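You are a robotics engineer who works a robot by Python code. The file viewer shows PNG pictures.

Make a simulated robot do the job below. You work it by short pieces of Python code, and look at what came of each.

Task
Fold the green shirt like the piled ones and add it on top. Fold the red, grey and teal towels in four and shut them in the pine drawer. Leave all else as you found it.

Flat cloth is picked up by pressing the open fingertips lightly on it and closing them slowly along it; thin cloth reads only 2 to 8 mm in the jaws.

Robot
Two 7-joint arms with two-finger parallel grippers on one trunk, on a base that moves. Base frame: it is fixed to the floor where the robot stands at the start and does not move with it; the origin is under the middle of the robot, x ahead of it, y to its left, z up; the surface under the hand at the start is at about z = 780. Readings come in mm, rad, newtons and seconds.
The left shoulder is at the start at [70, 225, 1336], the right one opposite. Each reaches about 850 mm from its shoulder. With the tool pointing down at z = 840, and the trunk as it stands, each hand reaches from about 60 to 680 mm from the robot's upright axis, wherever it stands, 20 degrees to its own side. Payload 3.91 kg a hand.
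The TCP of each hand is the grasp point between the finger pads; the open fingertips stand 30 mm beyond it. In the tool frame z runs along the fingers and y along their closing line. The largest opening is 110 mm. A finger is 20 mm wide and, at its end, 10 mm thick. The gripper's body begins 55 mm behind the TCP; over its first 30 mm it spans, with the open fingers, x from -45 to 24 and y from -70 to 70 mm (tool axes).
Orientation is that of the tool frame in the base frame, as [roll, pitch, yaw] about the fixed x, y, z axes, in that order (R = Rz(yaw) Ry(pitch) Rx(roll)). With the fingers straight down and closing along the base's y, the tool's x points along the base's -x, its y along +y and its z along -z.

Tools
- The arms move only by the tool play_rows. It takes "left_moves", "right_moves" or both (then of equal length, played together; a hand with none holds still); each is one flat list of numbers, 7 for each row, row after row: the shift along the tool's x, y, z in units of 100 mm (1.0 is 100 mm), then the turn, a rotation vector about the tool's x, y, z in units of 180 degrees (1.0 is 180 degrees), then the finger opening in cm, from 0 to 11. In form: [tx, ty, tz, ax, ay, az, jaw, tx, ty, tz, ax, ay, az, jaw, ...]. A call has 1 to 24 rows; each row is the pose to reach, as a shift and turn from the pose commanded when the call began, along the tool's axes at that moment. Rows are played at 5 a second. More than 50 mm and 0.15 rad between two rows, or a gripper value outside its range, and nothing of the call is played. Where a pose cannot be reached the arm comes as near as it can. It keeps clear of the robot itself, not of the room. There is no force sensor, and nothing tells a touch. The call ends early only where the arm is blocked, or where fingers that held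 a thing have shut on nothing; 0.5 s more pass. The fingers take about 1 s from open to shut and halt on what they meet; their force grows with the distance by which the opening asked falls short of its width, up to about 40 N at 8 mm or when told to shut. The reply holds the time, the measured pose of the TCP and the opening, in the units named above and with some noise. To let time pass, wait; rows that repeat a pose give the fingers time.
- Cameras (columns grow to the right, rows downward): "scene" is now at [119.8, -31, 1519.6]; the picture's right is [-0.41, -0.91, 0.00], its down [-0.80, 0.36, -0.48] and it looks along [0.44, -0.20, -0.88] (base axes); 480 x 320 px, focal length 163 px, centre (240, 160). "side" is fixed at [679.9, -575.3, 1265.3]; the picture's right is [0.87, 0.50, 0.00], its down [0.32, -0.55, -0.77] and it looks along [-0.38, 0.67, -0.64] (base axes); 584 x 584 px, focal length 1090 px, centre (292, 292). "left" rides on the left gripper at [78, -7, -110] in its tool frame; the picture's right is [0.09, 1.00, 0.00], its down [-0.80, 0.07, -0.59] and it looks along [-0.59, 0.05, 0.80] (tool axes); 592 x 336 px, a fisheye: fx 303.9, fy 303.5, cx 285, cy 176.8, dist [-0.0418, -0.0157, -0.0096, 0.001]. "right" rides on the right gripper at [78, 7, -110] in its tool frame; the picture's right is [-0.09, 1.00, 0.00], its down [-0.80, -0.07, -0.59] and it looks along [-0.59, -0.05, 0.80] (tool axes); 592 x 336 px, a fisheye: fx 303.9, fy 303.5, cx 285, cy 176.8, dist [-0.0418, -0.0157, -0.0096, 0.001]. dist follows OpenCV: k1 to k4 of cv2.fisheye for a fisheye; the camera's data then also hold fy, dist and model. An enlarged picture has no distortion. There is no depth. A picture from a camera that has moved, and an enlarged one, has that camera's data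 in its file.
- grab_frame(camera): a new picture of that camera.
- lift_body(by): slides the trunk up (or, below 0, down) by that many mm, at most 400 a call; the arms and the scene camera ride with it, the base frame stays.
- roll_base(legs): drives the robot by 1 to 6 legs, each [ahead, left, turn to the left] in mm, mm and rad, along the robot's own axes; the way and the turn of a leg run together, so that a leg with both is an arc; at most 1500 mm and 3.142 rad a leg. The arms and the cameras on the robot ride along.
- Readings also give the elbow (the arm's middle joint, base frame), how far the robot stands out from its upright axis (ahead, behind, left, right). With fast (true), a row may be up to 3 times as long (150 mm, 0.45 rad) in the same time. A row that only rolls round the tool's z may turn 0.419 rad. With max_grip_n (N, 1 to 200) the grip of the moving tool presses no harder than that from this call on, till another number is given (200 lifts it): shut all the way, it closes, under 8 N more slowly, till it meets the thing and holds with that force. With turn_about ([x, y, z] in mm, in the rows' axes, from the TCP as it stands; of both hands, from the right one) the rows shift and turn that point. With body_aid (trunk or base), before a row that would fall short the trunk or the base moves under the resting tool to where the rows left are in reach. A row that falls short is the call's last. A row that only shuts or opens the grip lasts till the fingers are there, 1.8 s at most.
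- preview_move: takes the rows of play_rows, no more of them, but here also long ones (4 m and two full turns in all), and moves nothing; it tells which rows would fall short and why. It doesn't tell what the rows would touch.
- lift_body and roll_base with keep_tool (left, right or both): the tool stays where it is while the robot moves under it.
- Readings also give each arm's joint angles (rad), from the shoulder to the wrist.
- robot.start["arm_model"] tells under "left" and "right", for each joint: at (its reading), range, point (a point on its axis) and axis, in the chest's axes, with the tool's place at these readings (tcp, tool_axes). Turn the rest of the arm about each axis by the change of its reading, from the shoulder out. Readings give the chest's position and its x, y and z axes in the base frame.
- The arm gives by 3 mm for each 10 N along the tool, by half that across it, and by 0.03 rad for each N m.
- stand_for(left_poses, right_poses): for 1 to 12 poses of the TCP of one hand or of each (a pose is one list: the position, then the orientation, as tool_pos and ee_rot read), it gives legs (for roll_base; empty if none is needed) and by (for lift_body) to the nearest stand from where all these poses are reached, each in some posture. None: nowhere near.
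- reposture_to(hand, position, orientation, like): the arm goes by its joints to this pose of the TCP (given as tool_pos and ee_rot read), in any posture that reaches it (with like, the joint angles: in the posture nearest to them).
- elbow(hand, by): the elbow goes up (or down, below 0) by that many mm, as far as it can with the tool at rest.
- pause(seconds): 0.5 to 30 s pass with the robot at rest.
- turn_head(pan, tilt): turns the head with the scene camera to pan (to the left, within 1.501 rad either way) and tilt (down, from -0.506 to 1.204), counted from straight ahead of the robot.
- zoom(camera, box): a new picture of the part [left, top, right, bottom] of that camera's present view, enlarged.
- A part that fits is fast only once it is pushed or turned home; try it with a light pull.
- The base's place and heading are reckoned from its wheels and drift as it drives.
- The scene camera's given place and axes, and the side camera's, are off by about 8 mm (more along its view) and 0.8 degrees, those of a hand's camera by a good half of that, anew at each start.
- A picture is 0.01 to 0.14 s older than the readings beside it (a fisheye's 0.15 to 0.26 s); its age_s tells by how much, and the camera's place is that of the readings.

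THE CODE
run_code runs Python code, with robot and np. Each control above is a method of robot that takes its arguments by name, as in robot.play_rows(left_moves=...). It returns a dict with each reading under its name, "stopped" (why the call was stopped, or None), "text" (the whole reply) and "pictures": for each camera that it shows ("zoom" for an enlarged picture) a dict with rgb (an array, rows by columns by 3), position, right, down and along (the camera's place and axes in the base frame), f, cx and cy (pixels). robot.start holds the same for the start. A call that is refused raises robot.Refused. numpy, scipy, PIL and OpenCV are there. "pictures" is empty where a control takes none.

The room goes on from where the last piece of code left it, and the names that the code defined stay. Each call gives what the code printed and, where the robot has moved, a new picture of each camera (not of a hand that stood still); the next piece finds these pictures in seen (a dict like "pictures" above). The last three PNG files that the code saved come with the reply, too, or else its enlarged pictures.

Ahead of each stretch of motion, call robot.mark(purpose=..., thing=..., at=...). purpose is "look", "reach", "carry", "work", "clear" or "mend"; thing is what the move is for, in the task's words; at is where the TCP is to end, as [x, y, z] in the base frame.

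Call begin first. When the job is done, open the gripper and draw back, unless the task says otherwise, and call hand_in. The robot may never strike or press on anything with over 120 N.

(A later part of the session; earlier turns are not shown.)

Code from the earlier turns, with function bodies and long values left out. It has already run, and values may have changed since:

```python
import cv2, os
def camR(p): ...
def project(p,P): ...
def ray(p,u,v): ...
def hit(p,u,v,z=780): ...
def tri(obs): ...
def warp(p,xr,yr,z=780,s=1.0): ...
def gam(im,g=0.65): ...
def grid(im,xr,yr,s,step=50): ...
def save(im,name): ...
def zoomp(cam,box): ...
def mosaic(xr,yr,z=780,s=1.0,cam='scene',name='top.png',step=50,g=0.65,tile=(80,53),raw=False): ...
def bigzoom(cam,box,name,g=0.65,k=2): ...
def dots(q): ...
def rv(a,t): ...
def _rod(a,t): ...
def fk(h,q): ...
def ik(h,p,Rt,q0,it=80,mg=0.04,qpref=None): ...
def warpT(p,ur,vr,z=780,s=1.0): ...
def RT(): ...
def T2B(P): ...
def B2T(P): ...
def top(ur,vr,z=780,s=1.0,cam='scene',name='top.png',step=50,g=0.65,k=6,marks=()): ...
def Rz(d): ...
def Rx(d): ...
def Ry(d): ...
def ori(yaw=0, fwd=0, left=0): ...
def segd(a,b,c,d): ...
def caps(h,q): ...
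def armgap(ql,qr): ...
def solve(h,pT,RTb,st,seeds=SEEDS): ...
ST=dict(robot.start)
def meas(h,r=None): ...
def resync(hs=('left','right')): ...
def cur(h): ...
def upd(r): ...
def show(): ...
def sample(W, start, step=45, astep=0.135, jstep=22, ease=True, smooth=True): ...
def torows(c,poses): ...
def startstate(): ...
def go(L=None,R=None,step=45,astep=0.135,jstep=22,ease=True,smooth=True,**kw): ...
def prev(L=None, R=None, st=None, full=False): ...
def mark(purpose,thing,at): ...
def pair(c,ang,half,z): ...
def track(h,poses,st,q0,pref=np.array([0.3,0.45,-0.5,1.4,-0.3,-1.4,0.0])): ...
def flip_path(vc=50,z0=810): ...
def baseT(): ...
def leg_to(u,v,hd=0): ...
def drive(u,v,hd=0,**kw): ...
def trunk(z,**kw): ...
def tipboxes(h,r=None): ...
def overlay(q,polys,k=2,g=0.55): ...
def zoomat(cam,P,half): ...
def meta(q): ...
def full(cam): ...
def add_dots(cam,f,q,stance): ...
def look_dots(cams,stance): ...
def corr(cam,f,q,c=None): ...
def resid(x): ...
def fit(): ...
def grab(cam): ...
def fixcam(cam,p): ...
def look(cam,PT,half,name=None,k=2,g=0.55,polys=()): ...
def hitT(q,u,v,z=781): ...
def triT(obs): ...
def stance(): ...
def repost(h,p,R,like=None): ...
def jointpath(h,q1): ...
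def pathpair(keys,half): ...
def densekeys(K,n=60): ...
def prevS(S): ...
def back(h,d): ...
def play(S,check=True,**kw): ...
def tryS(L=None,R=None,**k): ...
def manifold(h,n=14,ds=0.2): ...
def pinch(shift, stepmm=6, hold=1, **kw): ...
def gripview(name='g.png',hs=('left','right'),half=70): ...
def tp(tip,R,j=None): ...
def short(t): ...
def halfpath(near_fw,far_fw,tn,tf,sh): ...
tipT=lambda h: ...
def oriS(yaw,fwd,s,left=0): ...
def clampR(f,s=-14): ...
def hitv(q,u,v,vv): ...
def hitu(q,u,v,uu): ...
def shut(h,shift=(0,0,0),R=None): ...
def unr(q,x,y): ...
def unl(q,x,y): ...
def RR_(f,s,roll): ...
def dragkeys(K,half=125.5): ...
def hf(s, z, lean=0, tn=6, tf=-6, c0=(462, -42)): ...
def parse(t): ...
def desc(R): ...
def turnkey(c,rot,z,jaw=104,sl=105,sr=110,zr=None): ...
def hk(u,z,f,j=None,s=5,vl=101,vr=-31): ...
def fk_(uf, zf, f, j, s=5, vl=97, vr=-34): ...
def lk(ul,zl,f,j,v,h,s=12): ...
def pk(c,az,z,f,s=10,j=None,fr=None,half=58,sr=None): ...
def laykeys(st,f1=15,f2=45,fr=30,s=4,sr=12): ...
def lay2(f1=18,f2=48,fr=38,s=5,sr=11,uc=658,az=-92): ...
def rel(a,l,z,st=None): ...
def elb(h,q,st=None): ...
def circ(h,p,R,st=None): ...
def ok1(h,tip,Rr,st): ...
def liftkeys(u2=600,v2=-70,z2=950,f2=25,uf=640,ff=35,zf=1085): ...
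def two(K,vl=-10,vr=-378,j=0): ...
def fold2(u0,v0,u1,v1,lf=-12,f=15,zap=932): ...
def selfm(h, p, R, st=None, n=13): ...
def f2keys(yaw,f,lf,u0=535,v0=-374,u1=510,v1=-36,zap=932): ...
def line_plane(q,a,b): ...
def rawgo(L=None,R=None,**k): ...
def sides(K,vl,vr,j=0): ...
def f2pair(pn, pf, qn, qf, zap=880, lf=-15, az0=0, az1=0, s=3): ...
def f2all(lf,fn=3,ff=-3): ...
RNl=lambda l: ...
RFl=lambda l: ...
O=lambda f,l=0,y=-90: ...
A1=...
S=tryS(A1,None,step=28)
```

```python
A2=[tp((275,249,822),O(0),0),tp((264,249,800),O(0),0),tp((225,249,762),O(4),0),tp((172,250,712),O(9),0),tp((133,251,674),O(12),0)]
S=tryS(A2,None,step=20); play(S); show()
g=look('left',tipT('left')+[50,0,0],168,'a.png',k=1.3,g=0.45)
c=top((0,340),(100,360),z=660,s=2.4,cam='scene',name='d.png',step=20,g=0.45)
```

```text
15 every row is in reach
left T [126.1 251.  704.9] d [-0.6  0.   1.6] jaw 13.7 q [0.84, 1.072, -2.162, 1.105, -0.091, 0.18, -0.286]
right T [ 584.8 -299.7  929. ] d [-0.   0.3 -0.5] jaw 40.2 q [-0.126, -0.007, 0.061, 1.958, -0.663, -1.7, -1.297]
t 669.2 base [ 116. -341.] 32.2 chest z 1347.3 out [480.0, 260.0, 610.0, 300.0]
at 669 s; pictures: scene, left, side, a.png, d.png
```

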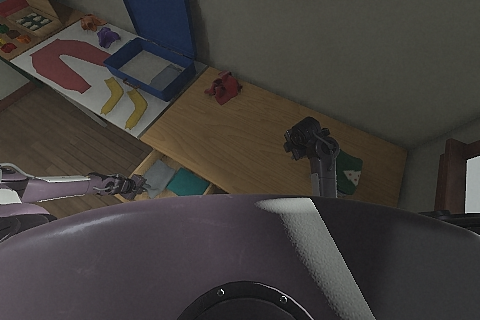

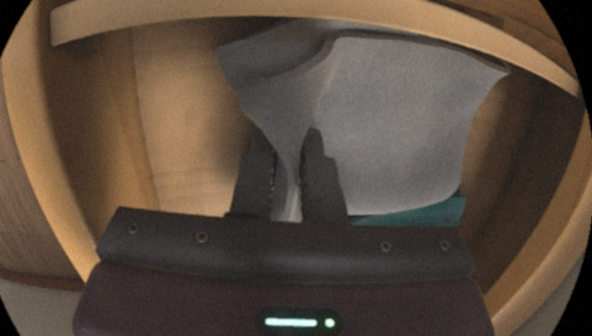

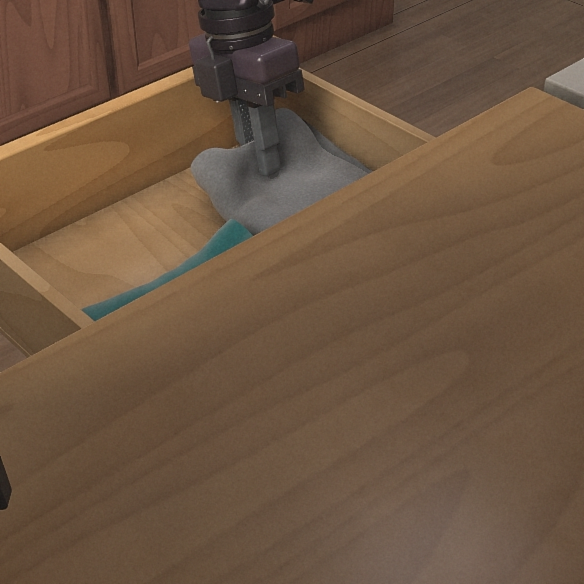

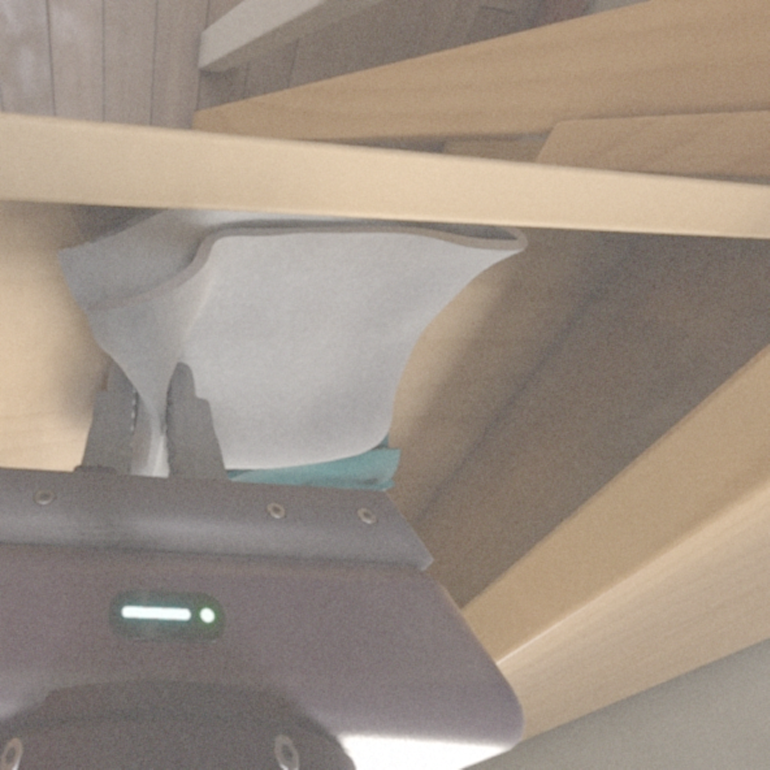

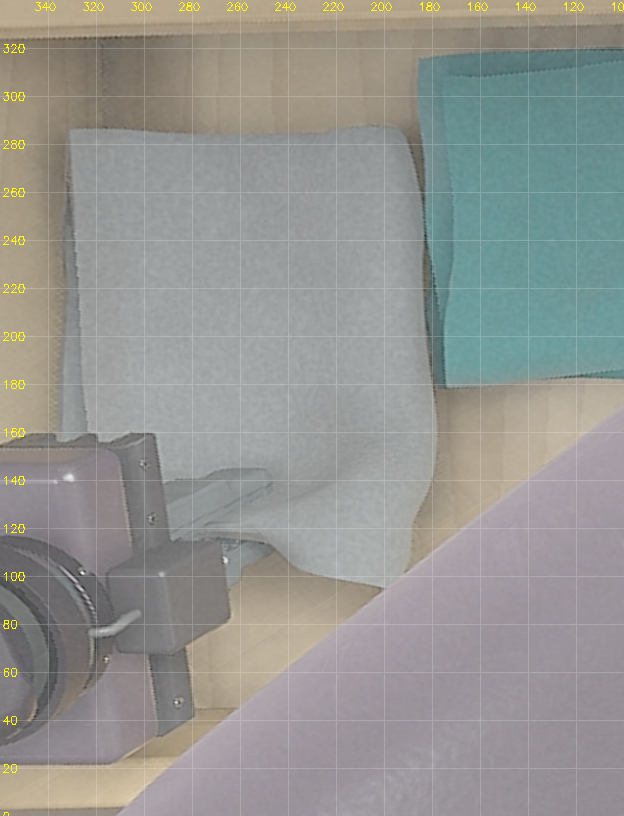

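```python
mark('clear','grey towel',(120,240,880))
go([tp((131,251,676),O(7),50)],None,jstep=45)
S=tryS([tp((110,251,680),O(4),50),tp((90,251,688),O(0),46),tp((92,250,760),O(0),46),tp((150,235,850),O(8),44)],None,step=22); play(S); show()
g=look('left',(190,250,660),168,'a.png',k=1.3,g=0.45)
c=top((0,340),(100,360),z=660,s=2.4,cam='scene',name='d.png',step=20,g=0.45)
```

```text
12 every row is in reach
left T [146.5 234.  880.9] d [ 0.7 -1.   1.2] jaw 45.6 q [1.215, 1.555, -1.936, 1.738, -0.733, -0.061, -0.431]
right T [ 584.8 -299.7  929.1] d [-0.   0.3 -0.4] jaw 40.2 q [-0.126, -0.009, 0.061, 1.96, -0.663, -1.702, -1.299]
t 673.6 base [ 116. -341.] 32.2 chest z 1346.7 out [480.0, 260.0, 580.0, 300.0]
at 674 s; pictures: scene, left, side, a.png, d.png
```

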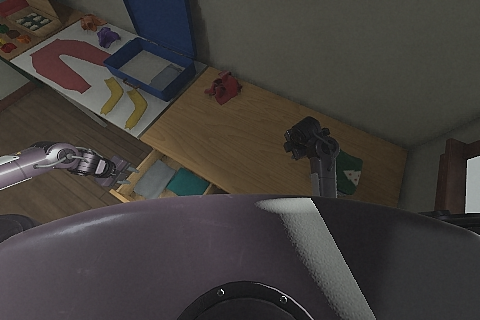

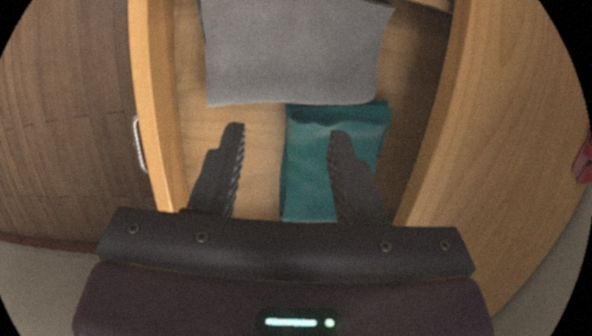

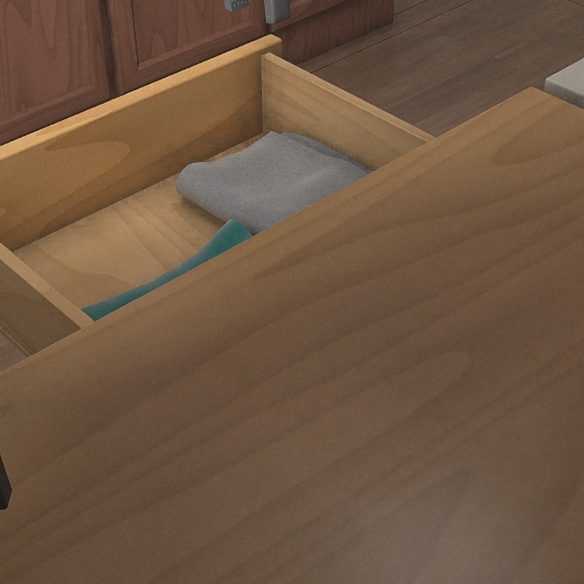

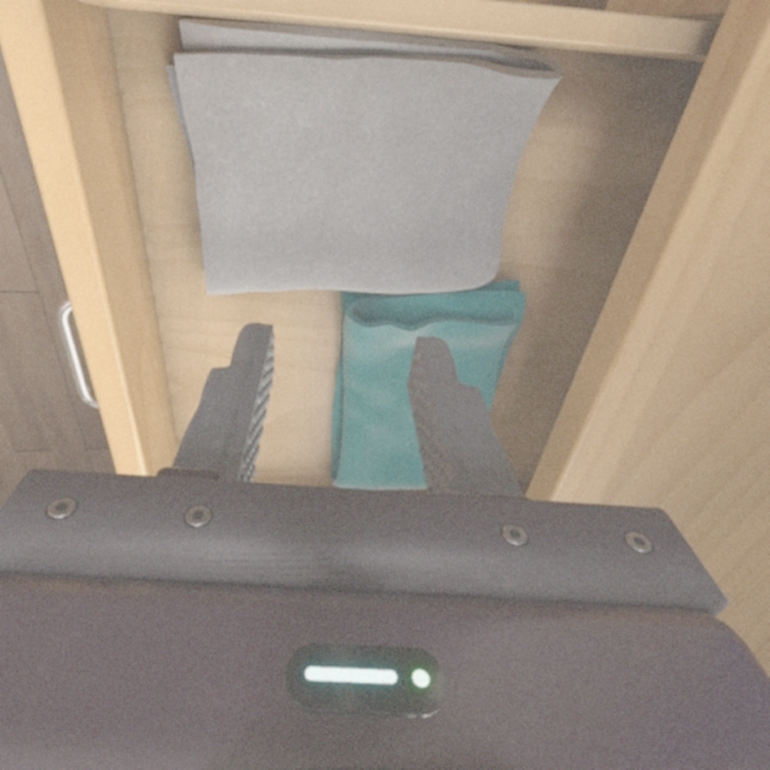

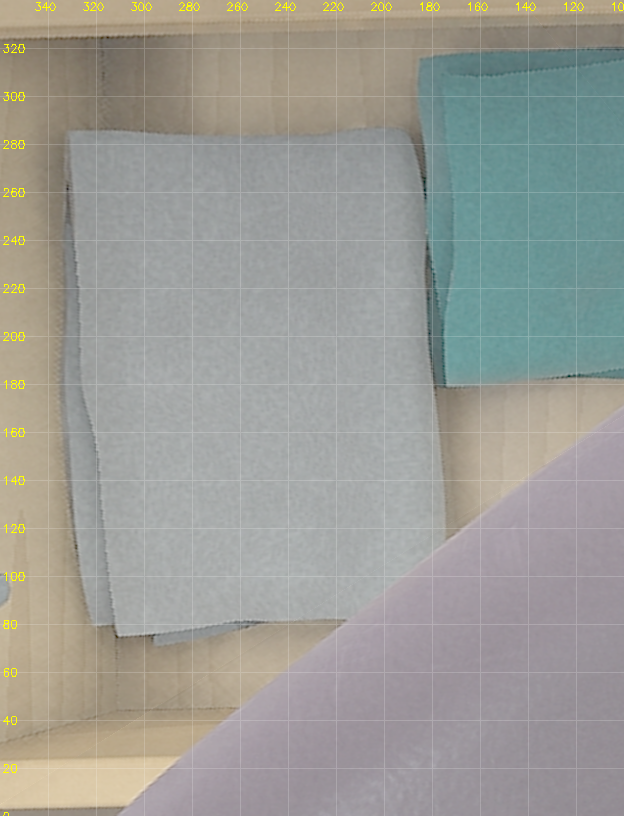

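```python
RV1=look('scene',(850,220,800),36,None,k=2,g=0.5)
for st in [(290,-200,35,1295),(300,-200,42,1295),(300,-200,42,1255)]:
    print(st)
    for yl in (-90,-105,-15):
        print('  L',yl,short(prev([tp((600,150,880),ori(-90,15),40),tp((740,175,781),ori(yl,0),40)],None,st=st)))
    for yr in (150,90,60):
        print('  R',yr,short(prev(None,[tp((760,-100,900),ori(140,10),40),tp((815,150,800),ori(yr,5,10),40)],st=st)))
```

```text
(290, -200, 35, 1295)
  L -90 OK
  L -105 OK
  L -15 OK
  R 150 OK
  R 90 OK
  R 60 OK
(300, -200, 42, 1295)
  L -90 OK
  L -105 OK
  L -15 OK
  R 150 OK
  R 90 OK
  R 60 OK
(300, -200, 42, 1255)
  L -90 OK
  L -105 OK
  L -15 OK
  R 150 OK
  R 90 OK
  R 60 OK
at 674 s; pictures: scene, side, 2749_zoom.png
```

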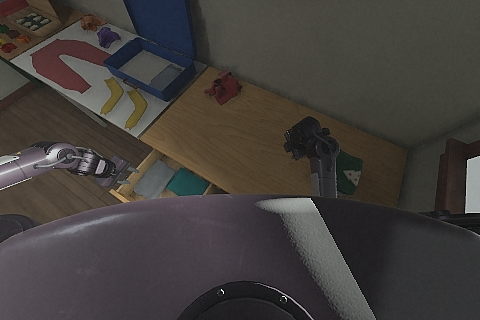

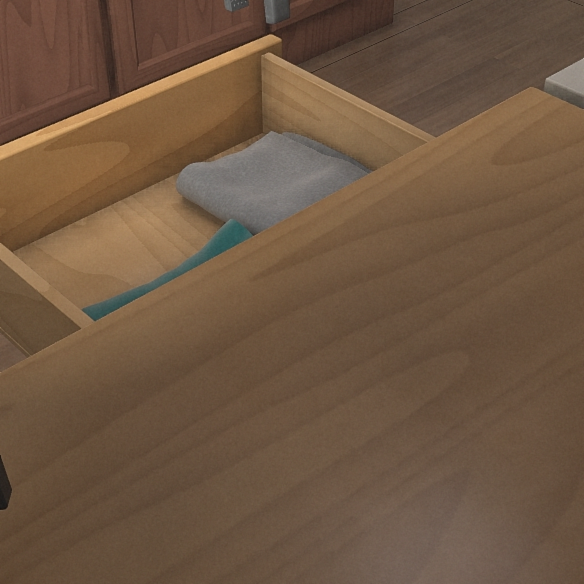

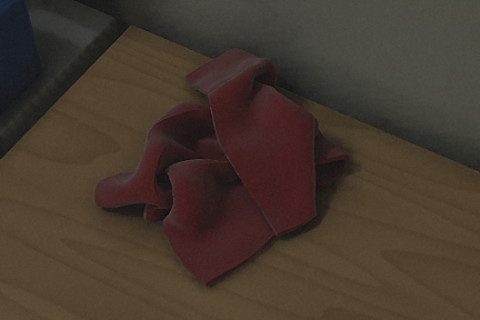

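```python
st2=(290,-200,35); s0=stance(); print(s0)
def toNow(P,R,st2,dz=0):
    s0=stance(); d=Rz(-st2[2])@(np.array(P,float)-[st2[0],st2[1],0])
    return np.array([s0[0],s0[1],0])+Rz(s0[2])@d+[0,0,dz], Rz(s0[2]-st2[2])@R
P,Rr=toNow((630,220,890),ori(-90,30),st2,dz=52); print(P)
S=tryS([tp((300,170,905),ori(-90,18),42),tp(P,Rr,40)],None,step=42)
mark('reach','red towel',(740,175,815))
play(S); show()
drive(*st2); trunk(1295); show(); print(tipT('left'),tipT('right'),'elbows',B2T(ST['left_elbow']),B2T(ST['right_elbow']))
RV2=look('scene',(850,220,800),45,'a.png',k=2,g=0.5)
RV3=look('left',(850,220,800),130,'b.png',k=1.6,g=0.45)
c=top((680,1000),(40,400),z=790,s=2.5,cam='scene',name='c.png',step=20,g=0.45)
```

```text
(np.float64(115.97234593115071), np.float64(-340.67902045653693), np.float64(32.18338157096682), 1346.7)
[476.2   62.11 942.  ]
10 every row is in reach
left T [461.8  61.8 969.3] d [ 0.6 -1.   1.3] jaw 39.4 q [1.337, 0.962, -1.789, 1.874, -0.672, -0.354, 0.108]
right T [ 584.3 -300.   929.2] d [-0.5  0.  -0.3] jaw 40.2 q [-0.129, -0.009, 0.059, 1.963, -0.663, -1.702, -1.295]
t 676.2 base [ 116. -341.] 32.2 chest z 1346.9 out [550.0, 260.0, 530.0, 300.0]
left T [616.3 222.9 917.1] d [0. 0. 0.] jaw 39.4 q [1.333, 0.962, -1.789, 1.871, -0.672, -0.354, 0.106]
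right T [ 757.8 -132.1  878.1] d [0. 0. 0.] jaw 40.2 q [-0.127, -0.009, 0.061, 1.963, -0.665, -1.703, -1.295]
t 680.1 base [ 290. -202.] 34.8 chest z 1295.4 out [550.0, 260.0, 530.0, 300.0]
[631.35 223.07 891.12] [ 763.09 -131.7   848.57] elbows [ 229.45  320.07 1247.  ] [ 459.32 -353.14  995.  ]
at 680 s; pictures: scene, right, left, side, a.png, b.png, c.png
```

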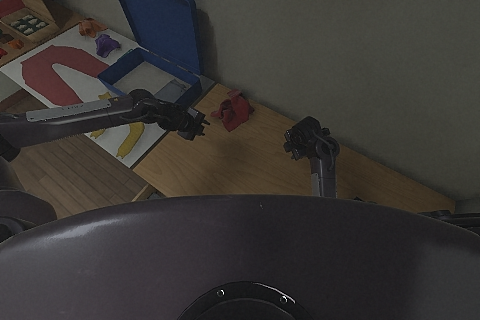

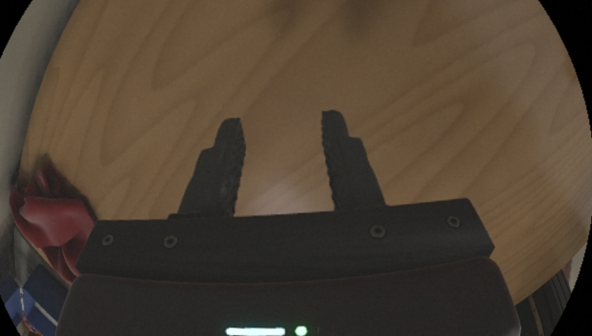

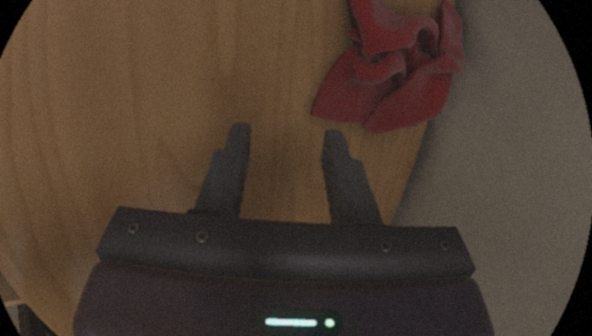

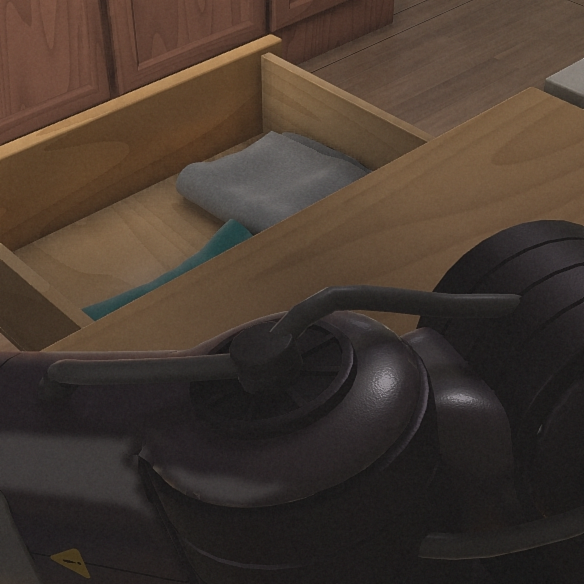

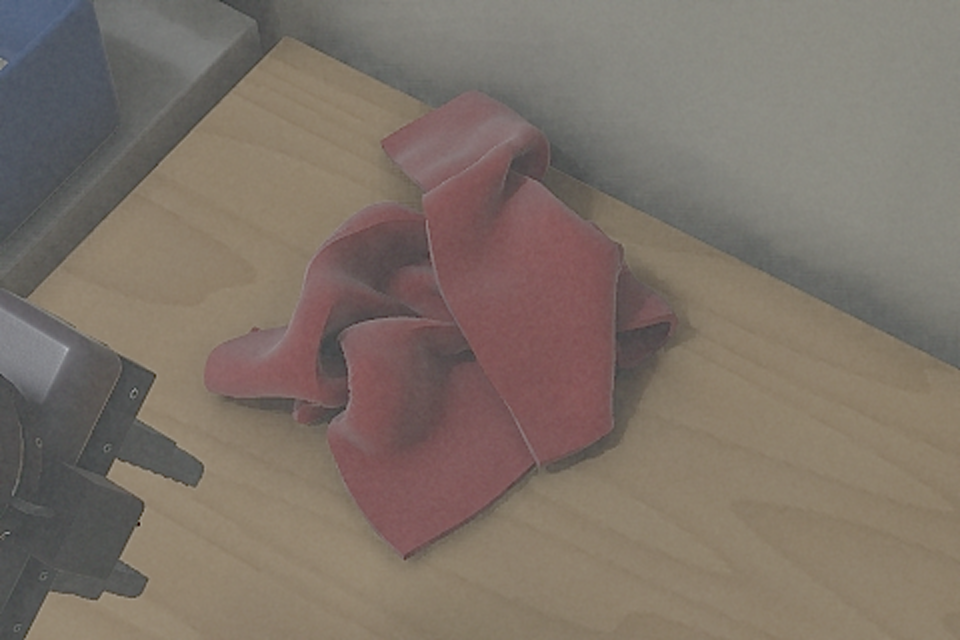

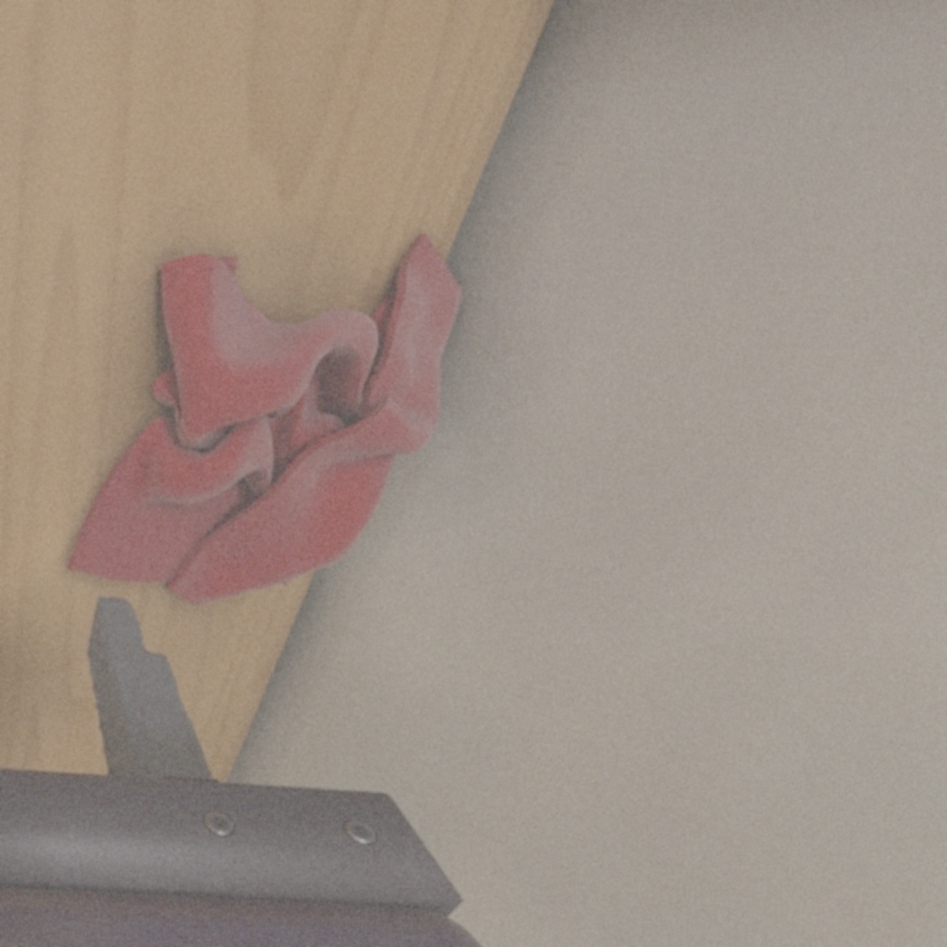

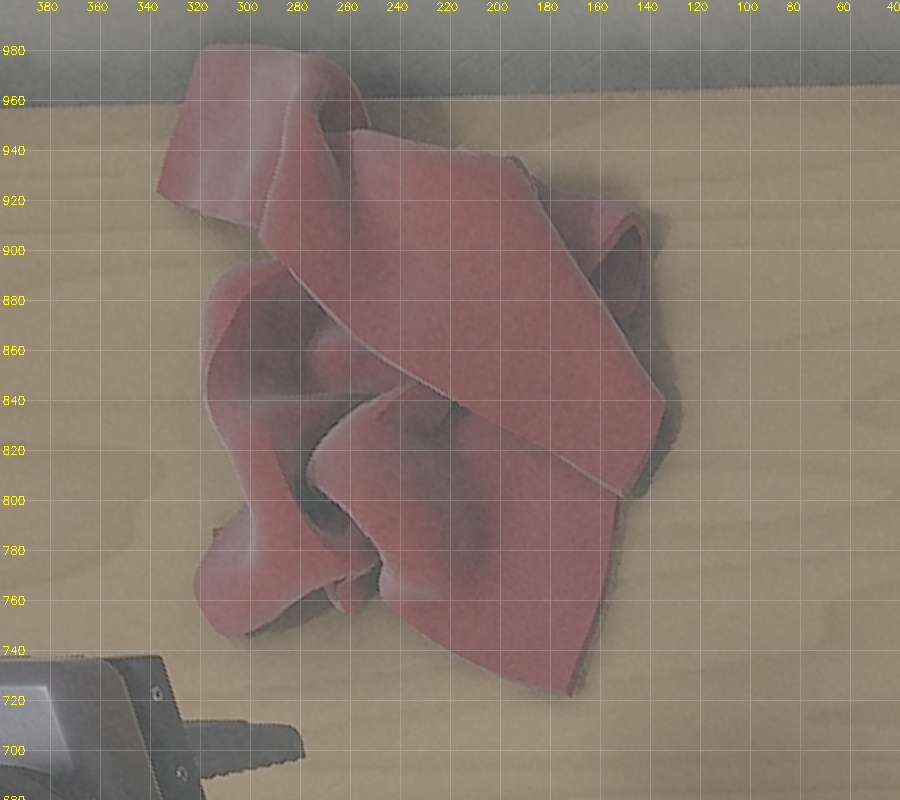

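```python
def avglook(cam,PT,half,n=5,k=1.5,g=0.45,name=None):
    qs=[look(cam,PT,half,None,k=k,g=g) for _ in range(n)]
    q=qs[0]; A=np.mean([x['rgb'].astype(float) for x in qs],0)
    m=np.percentile(A[...,0],99.5); A=255*np.clip(A/m,0,1)**0.7
    q['im']=cv2.resize(A,None,fx=k,fy=k,interpolation=cv2.INTER_CUBIC).clip(0,255).astype(np.uint8)
    if name: save(q['im'],name)
    return q
RV2=avglook('scene',(855,230,800),33,k=2.2,name='a.png')
RV3=avglook('left',(845,235,800),75,k=1.7,name='b.png')
RV4=avglook('right',(860,200,800),60,k=1.7,name='c.png')
```

```text
at 680 s; pictures: a.png, b.png, c.png
```

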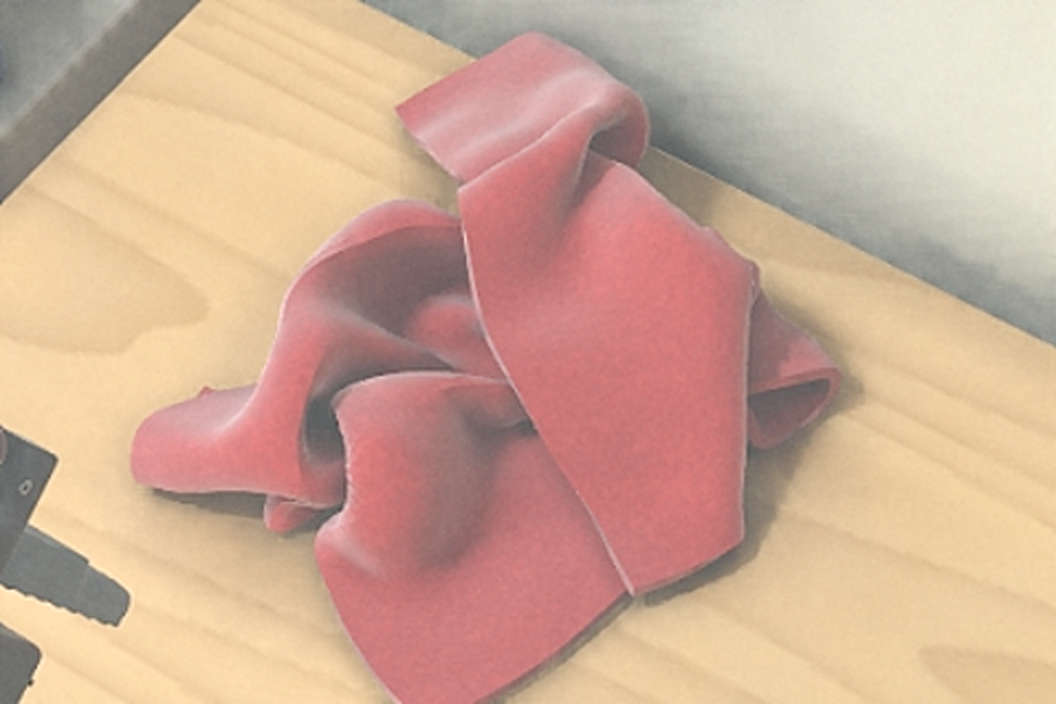

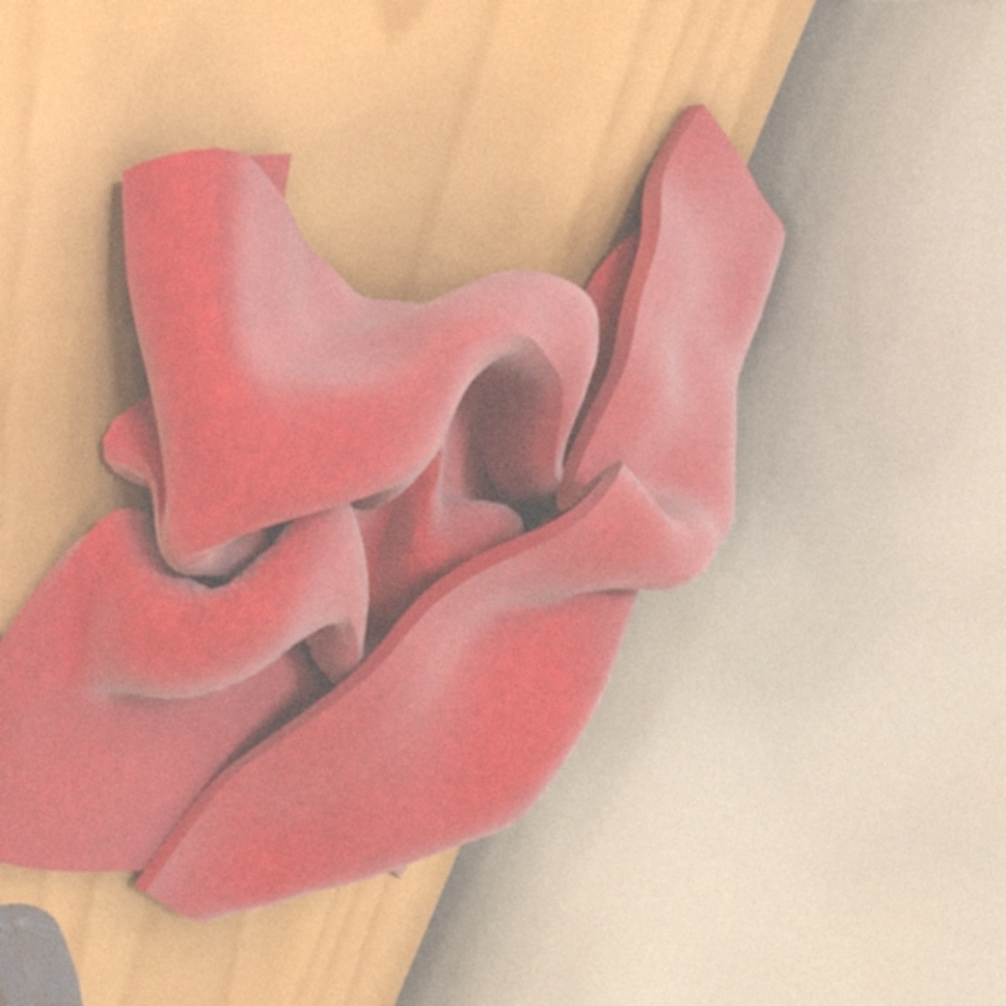

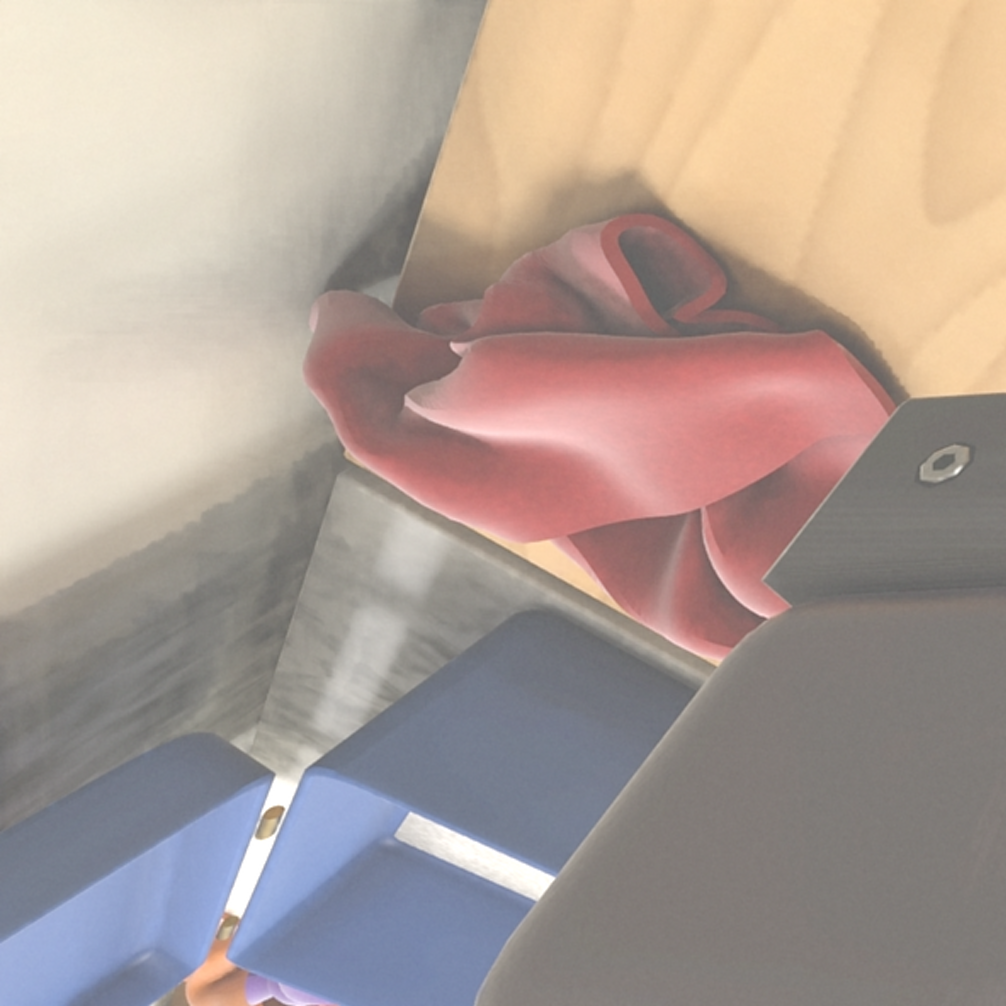

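```python
print('C2',triT([(RV2,634,596),(RV3,138,882)]))
print('K',triT([(RV2,742,540),(RV3,195,918),(RV4,820,330)]), triT([(RV2,742,540),(RV3,195,918)]), triT([(RV3,195,918),(RV4,820,330)]))
print('C3',triT([(RV2,396,107),(RV3,698,105)]))
print('mid',triT([(RV2,460,188),(RV3,620,465)]))
print('C4',triT([(RV2,205,388),(RV3,290,155)]))
_=top((700,880),(100,280),z=784,s=4,cam='scene',name='a.png',step=10,g=0.45)
_=top((700,880),(100,280),z=784,s=4,cam='left',name='b.png',step=10,g=0.45,k=5)
```

```text
C2 (array([806.6, 153.8, 783.3]), array([1.3, 1.3]))
K (array([845.8, 135.9, 781.4]), array([1.9, 4.5, 4.8])) (array([841.7, 135.8, 782.4]), array([2.1, 2.1])) (array([846.7, 134.4, 781.3]), array([4.5, 4.5]))
C3 (array([928.4, 341.3, 784.6]), array([0.1, 0.1]))
mid (array([875.2, 271.1, 831.9]), array([0.3, 0.3]))
C4 (array([792.4, 319.3, 785.2]), array([1.6, 1.6]))
at 680 s; pictures: a.png, b.png
```

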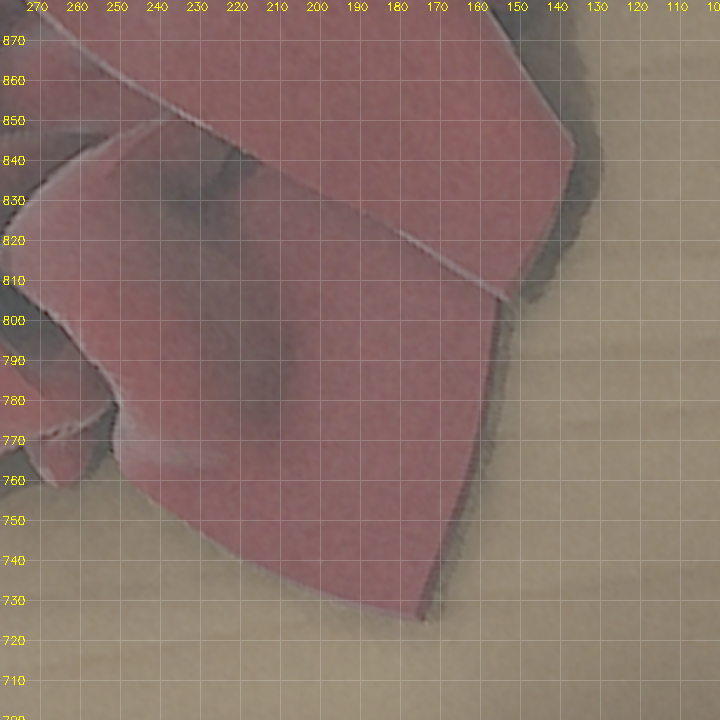

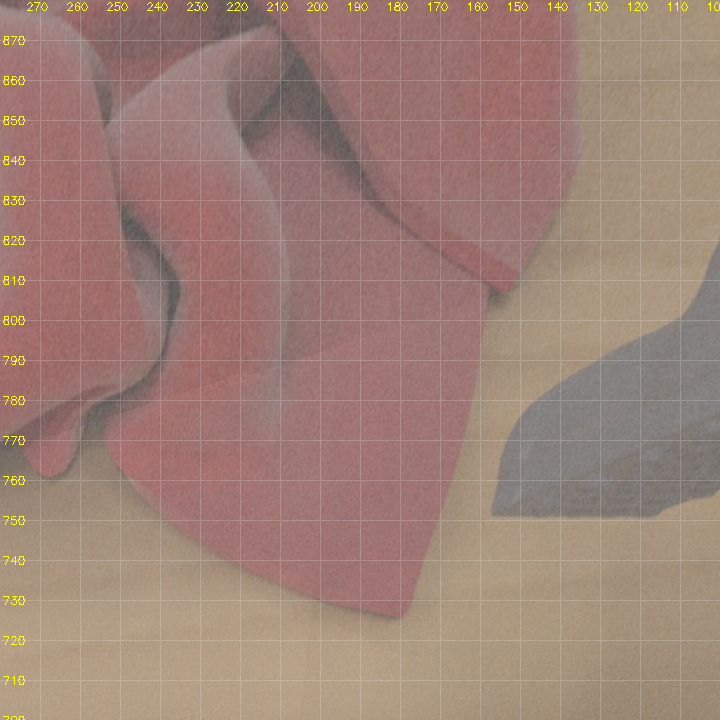

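```python
RC=Rz(-14)@ori(90,3)
K=[tp((750,40,865),ori(110,6,4),39),tp((742,180,825),RC,38),tp((743,188,781),RC,38)]
tryS(None,K)
for st in [(290,-202,34.8,1295),(290,-202,34.8,1255),(290,-202,42,1295),(300,-198,45,1295)]:
    print(st,short(prev(None,K+[tp((758,184,781),RC,0)],st=st)))
print(robot.start['arm_model']['right']['range'])
```

```text
11 right hand would fall short: row 8, 9, 10, 11 (row 8: the arm would meet the robot's body; short by 32.0 mm and 0.122 rad; the last pose is in reach with the trunk moved by -100.0 mm; with body_aid the robot looks for a place from which the rows are in reach)
(290, -202, 34.8, 1295) right: row 2, 3, 4 (row 2: the arm would meet the robot's body
(290, -202, 34.8, 1255) right: row 2, 3, 4 (row 2: the arm would meet the robot's body
(290, -202, 42, 1295) OK
(300, -198, 45, 1295) OK
[[-1.15192, 2.96706], [-0.40143, 2.56563], [-2.56563, 2.56563], [0.03491, 2.51327], [-1.46608, 1.46608], [-2.00713, 2.00713], [-3.00197, 3.00197]]
at 680 s; pictures: scene, side
```

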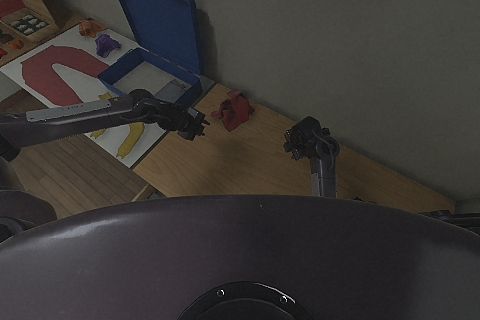

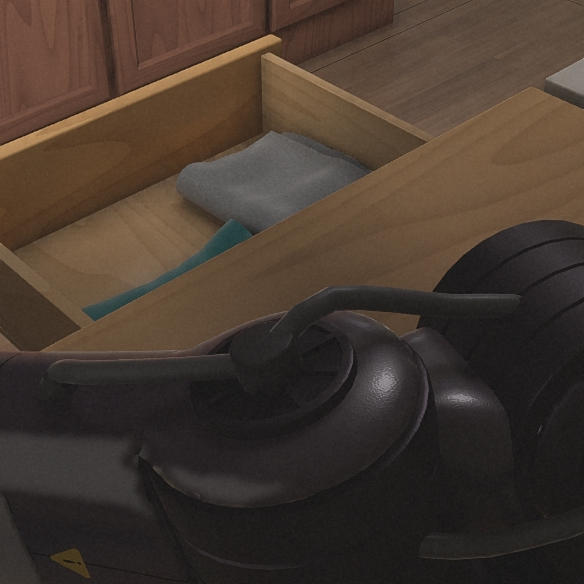

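```python
mark('reach','red towel',(742,188,811))
drive(291,-201,43); show()
K=[tp((745,70,860),ori(110,6,4),39),tp((741,178,830),RC,38),tp((743,188,808),RC,38)]
S=tryS(None,K,step=35); play(S); show()
a=top((690,810),(130,250),z=784,s=5,cam='right',name='a.png',step=10,k=4,g=0.45)
gripview('g.png',hs=('right',),half=100)
```

```text
left T [553.2 266.4 916.4] d [0. 0. 0.] jaw 39.4 q [1.333, 0.96, -1.789, 1.869, -0.67, -0.353, 0.106]
right T [744.1 -64.7 877.6] d [0. 0. 0.] jaw 40.2 q [-0.127, -0.009, 0.059, 1.962, -0.665, -1.702, -1.295]
t 681.5 base [ 292. -201.] 43.2 chest z 1295.4 out [550.0, 260.0, 530.0, 300.0]
12 every row is in reach
left T [553.2 266.4 916.4] d [0. 0. 0.] jaw 39.4 q [1.333, 0.962, -1.789, 1.874, -0.672, -0.356, 0.108]
right T [743.1 187.3 837.5] d [ 1.6 -1.  -0.5] jaw 37.1 q [0.618, -0.201, -0.356, 0.876, 0.042, -1.511, -0.208]
t 685.0 base [ 292. -201.] 43.2 chest z 1295.4 out [640.0, 260.0, 530.0, 290.0]
at 685 s; pictures: scene, right, left, side, a.png, g.png
```

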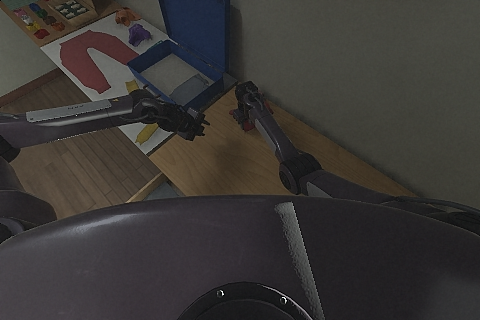

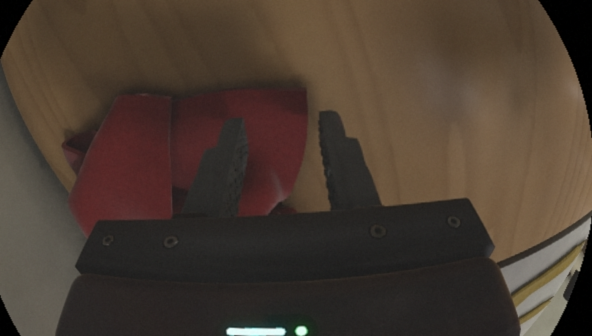

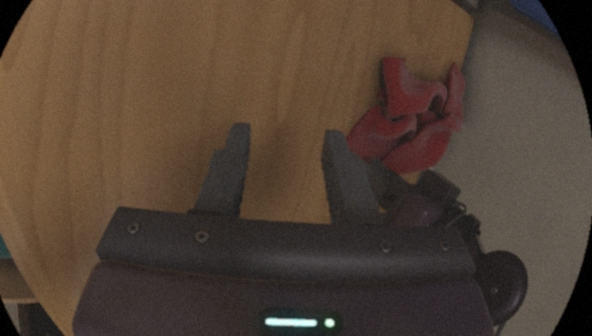

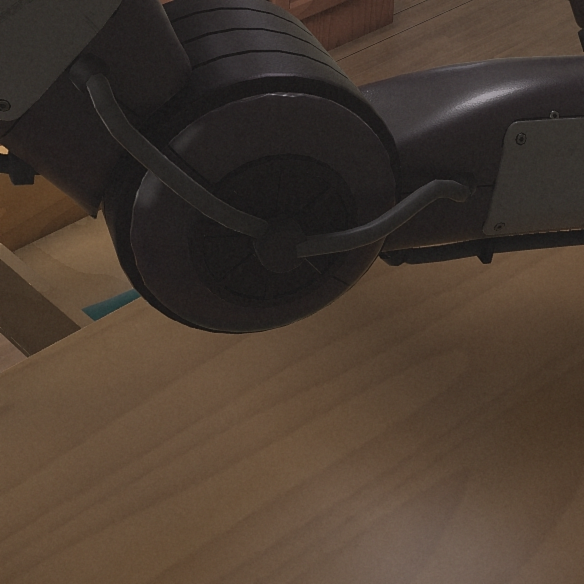

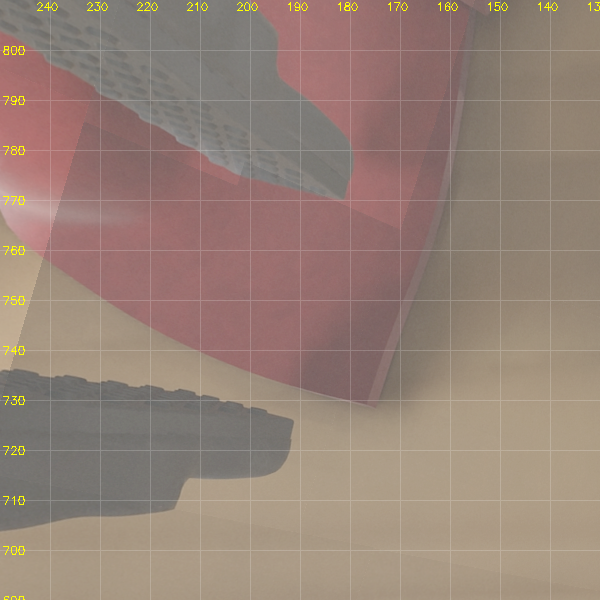

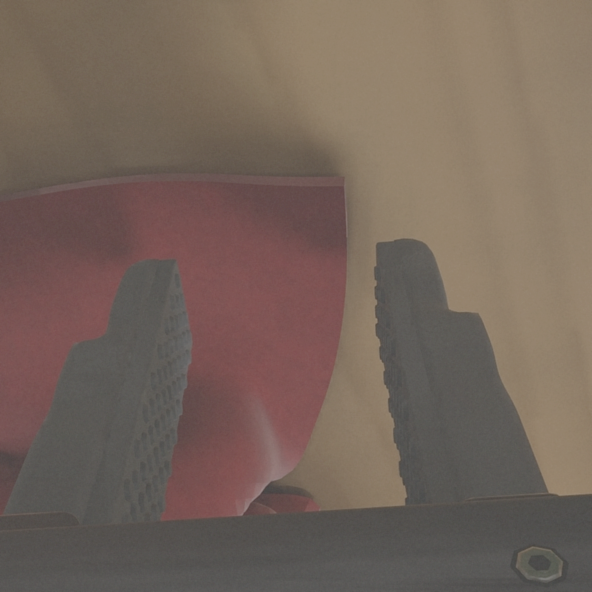

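```python
RC=Rz(-15)@ori(90,3)
go(None,[tp((744,187.5,794),RC,37),tp((744,187.5,781.3),RC,37)],step=14); show()
dq=np.array([np.cos(np.radians(-15)),np.sin(np.radians(-15)),0])
pinch({'right':15*dq+[0,0,0.5]},stepmm=6); show()
gripview('g.png',hs=('right',),half=90)
```

```text
left T [553.  266.3 916.6] d [-0.2 -0.1  0.2] jaw 39.4 q [1.333, 0.962, -1.789, 1.874, -0.672, -0.356, 0.108]
right T [744.1 187.5 812.5] d [ 1.6 -0.4  1.2] jaw 37.1 q [0.635, -0.208, -0.354, 0.777, 0.047, -1.426, -0.195]
t 685.8 base [ 292. -201.] 43.2 chest z 1295.5 out [640.0, 260.0, 530.0, 290.0]
left T [553.1 266.1 916.6] d [-0.1 -0.2  0.2] jaw 39.4 q [1.333, 0.962, -1.789, 1.874, -0.672, -0.356, 0.108]
right T [757.7 183.3 813.1] d [ 0.7 -0.7  1.3] jaw 5.5 q [0.653, -0.195, -0.326, 0.757, 0.03, -1.419, -0.211]
t 688.2 base [ 292. -201.] 43.2 chest z 1295.4 out [650.0, 260.0, 530.0, 290.0]
at 688 s; pictures: scene, right, side, g.png
```

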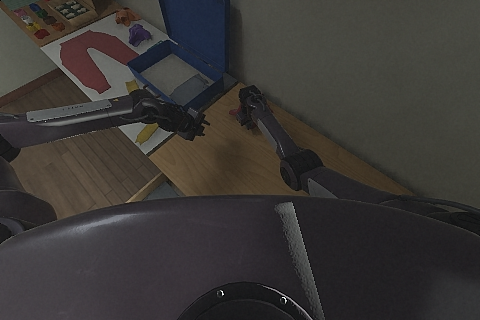

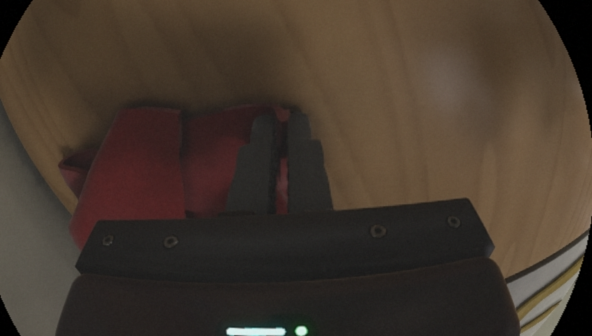

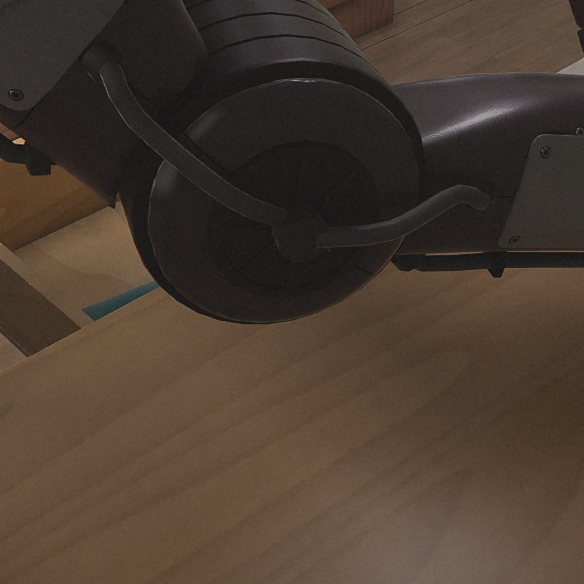

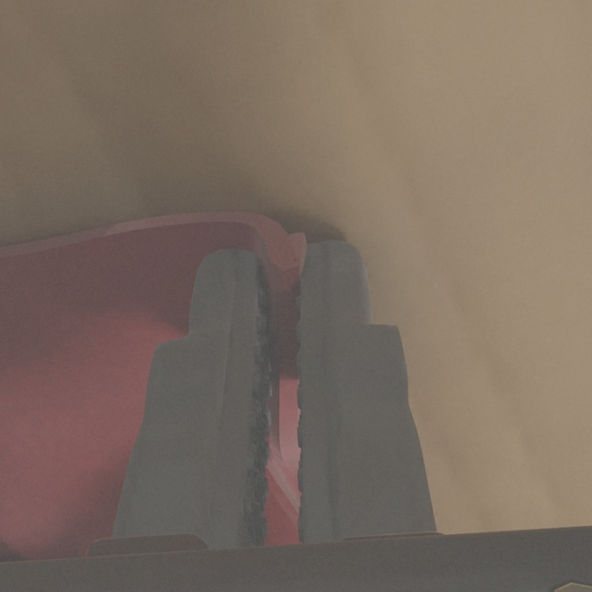

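```python
mark('work','red towel',(630,-20,960))
K=[tp((748,172,815),Rz(-17)@ori(90,2),0),tp((705,100,875),Rz(-24)@ori(90,0,3),0),tp((640,-15,925),Rz(-25)@ori(90,3,8),0)]
S=tryS(None,K,step=28); play(S); show()
c=top((580,1000),(-80,400),z=784,s=1.9,cam='scene',name='c.png',step=20,g=0.45)
RV3=avglook('left',(760,190,800),120,n=3,k=1.5,name='b.png')
```

```text
12 every row is in reach
left T [553.5 266.1 916.5] d [ 0.3 -0.2  0.1] jaw 39.4 q [1.335, 0.963, -1.789, 1.874, -0.672, -0.354, 0.108]
right T [637.5 -19.7 954.4] d [ 0.7 -1.6 -0.3] jaw 5.5 q [1.609, 0.621, -1.902, 2.143, -1.274, -0.291, 2.693]
t 693.5 base [ 292. -201.] 43.2 chest z 1294.8 out [550.0, 260.0, 530.0, 460.0]
at 694 s; pictures: scene, right, side, c.png, b.png
```

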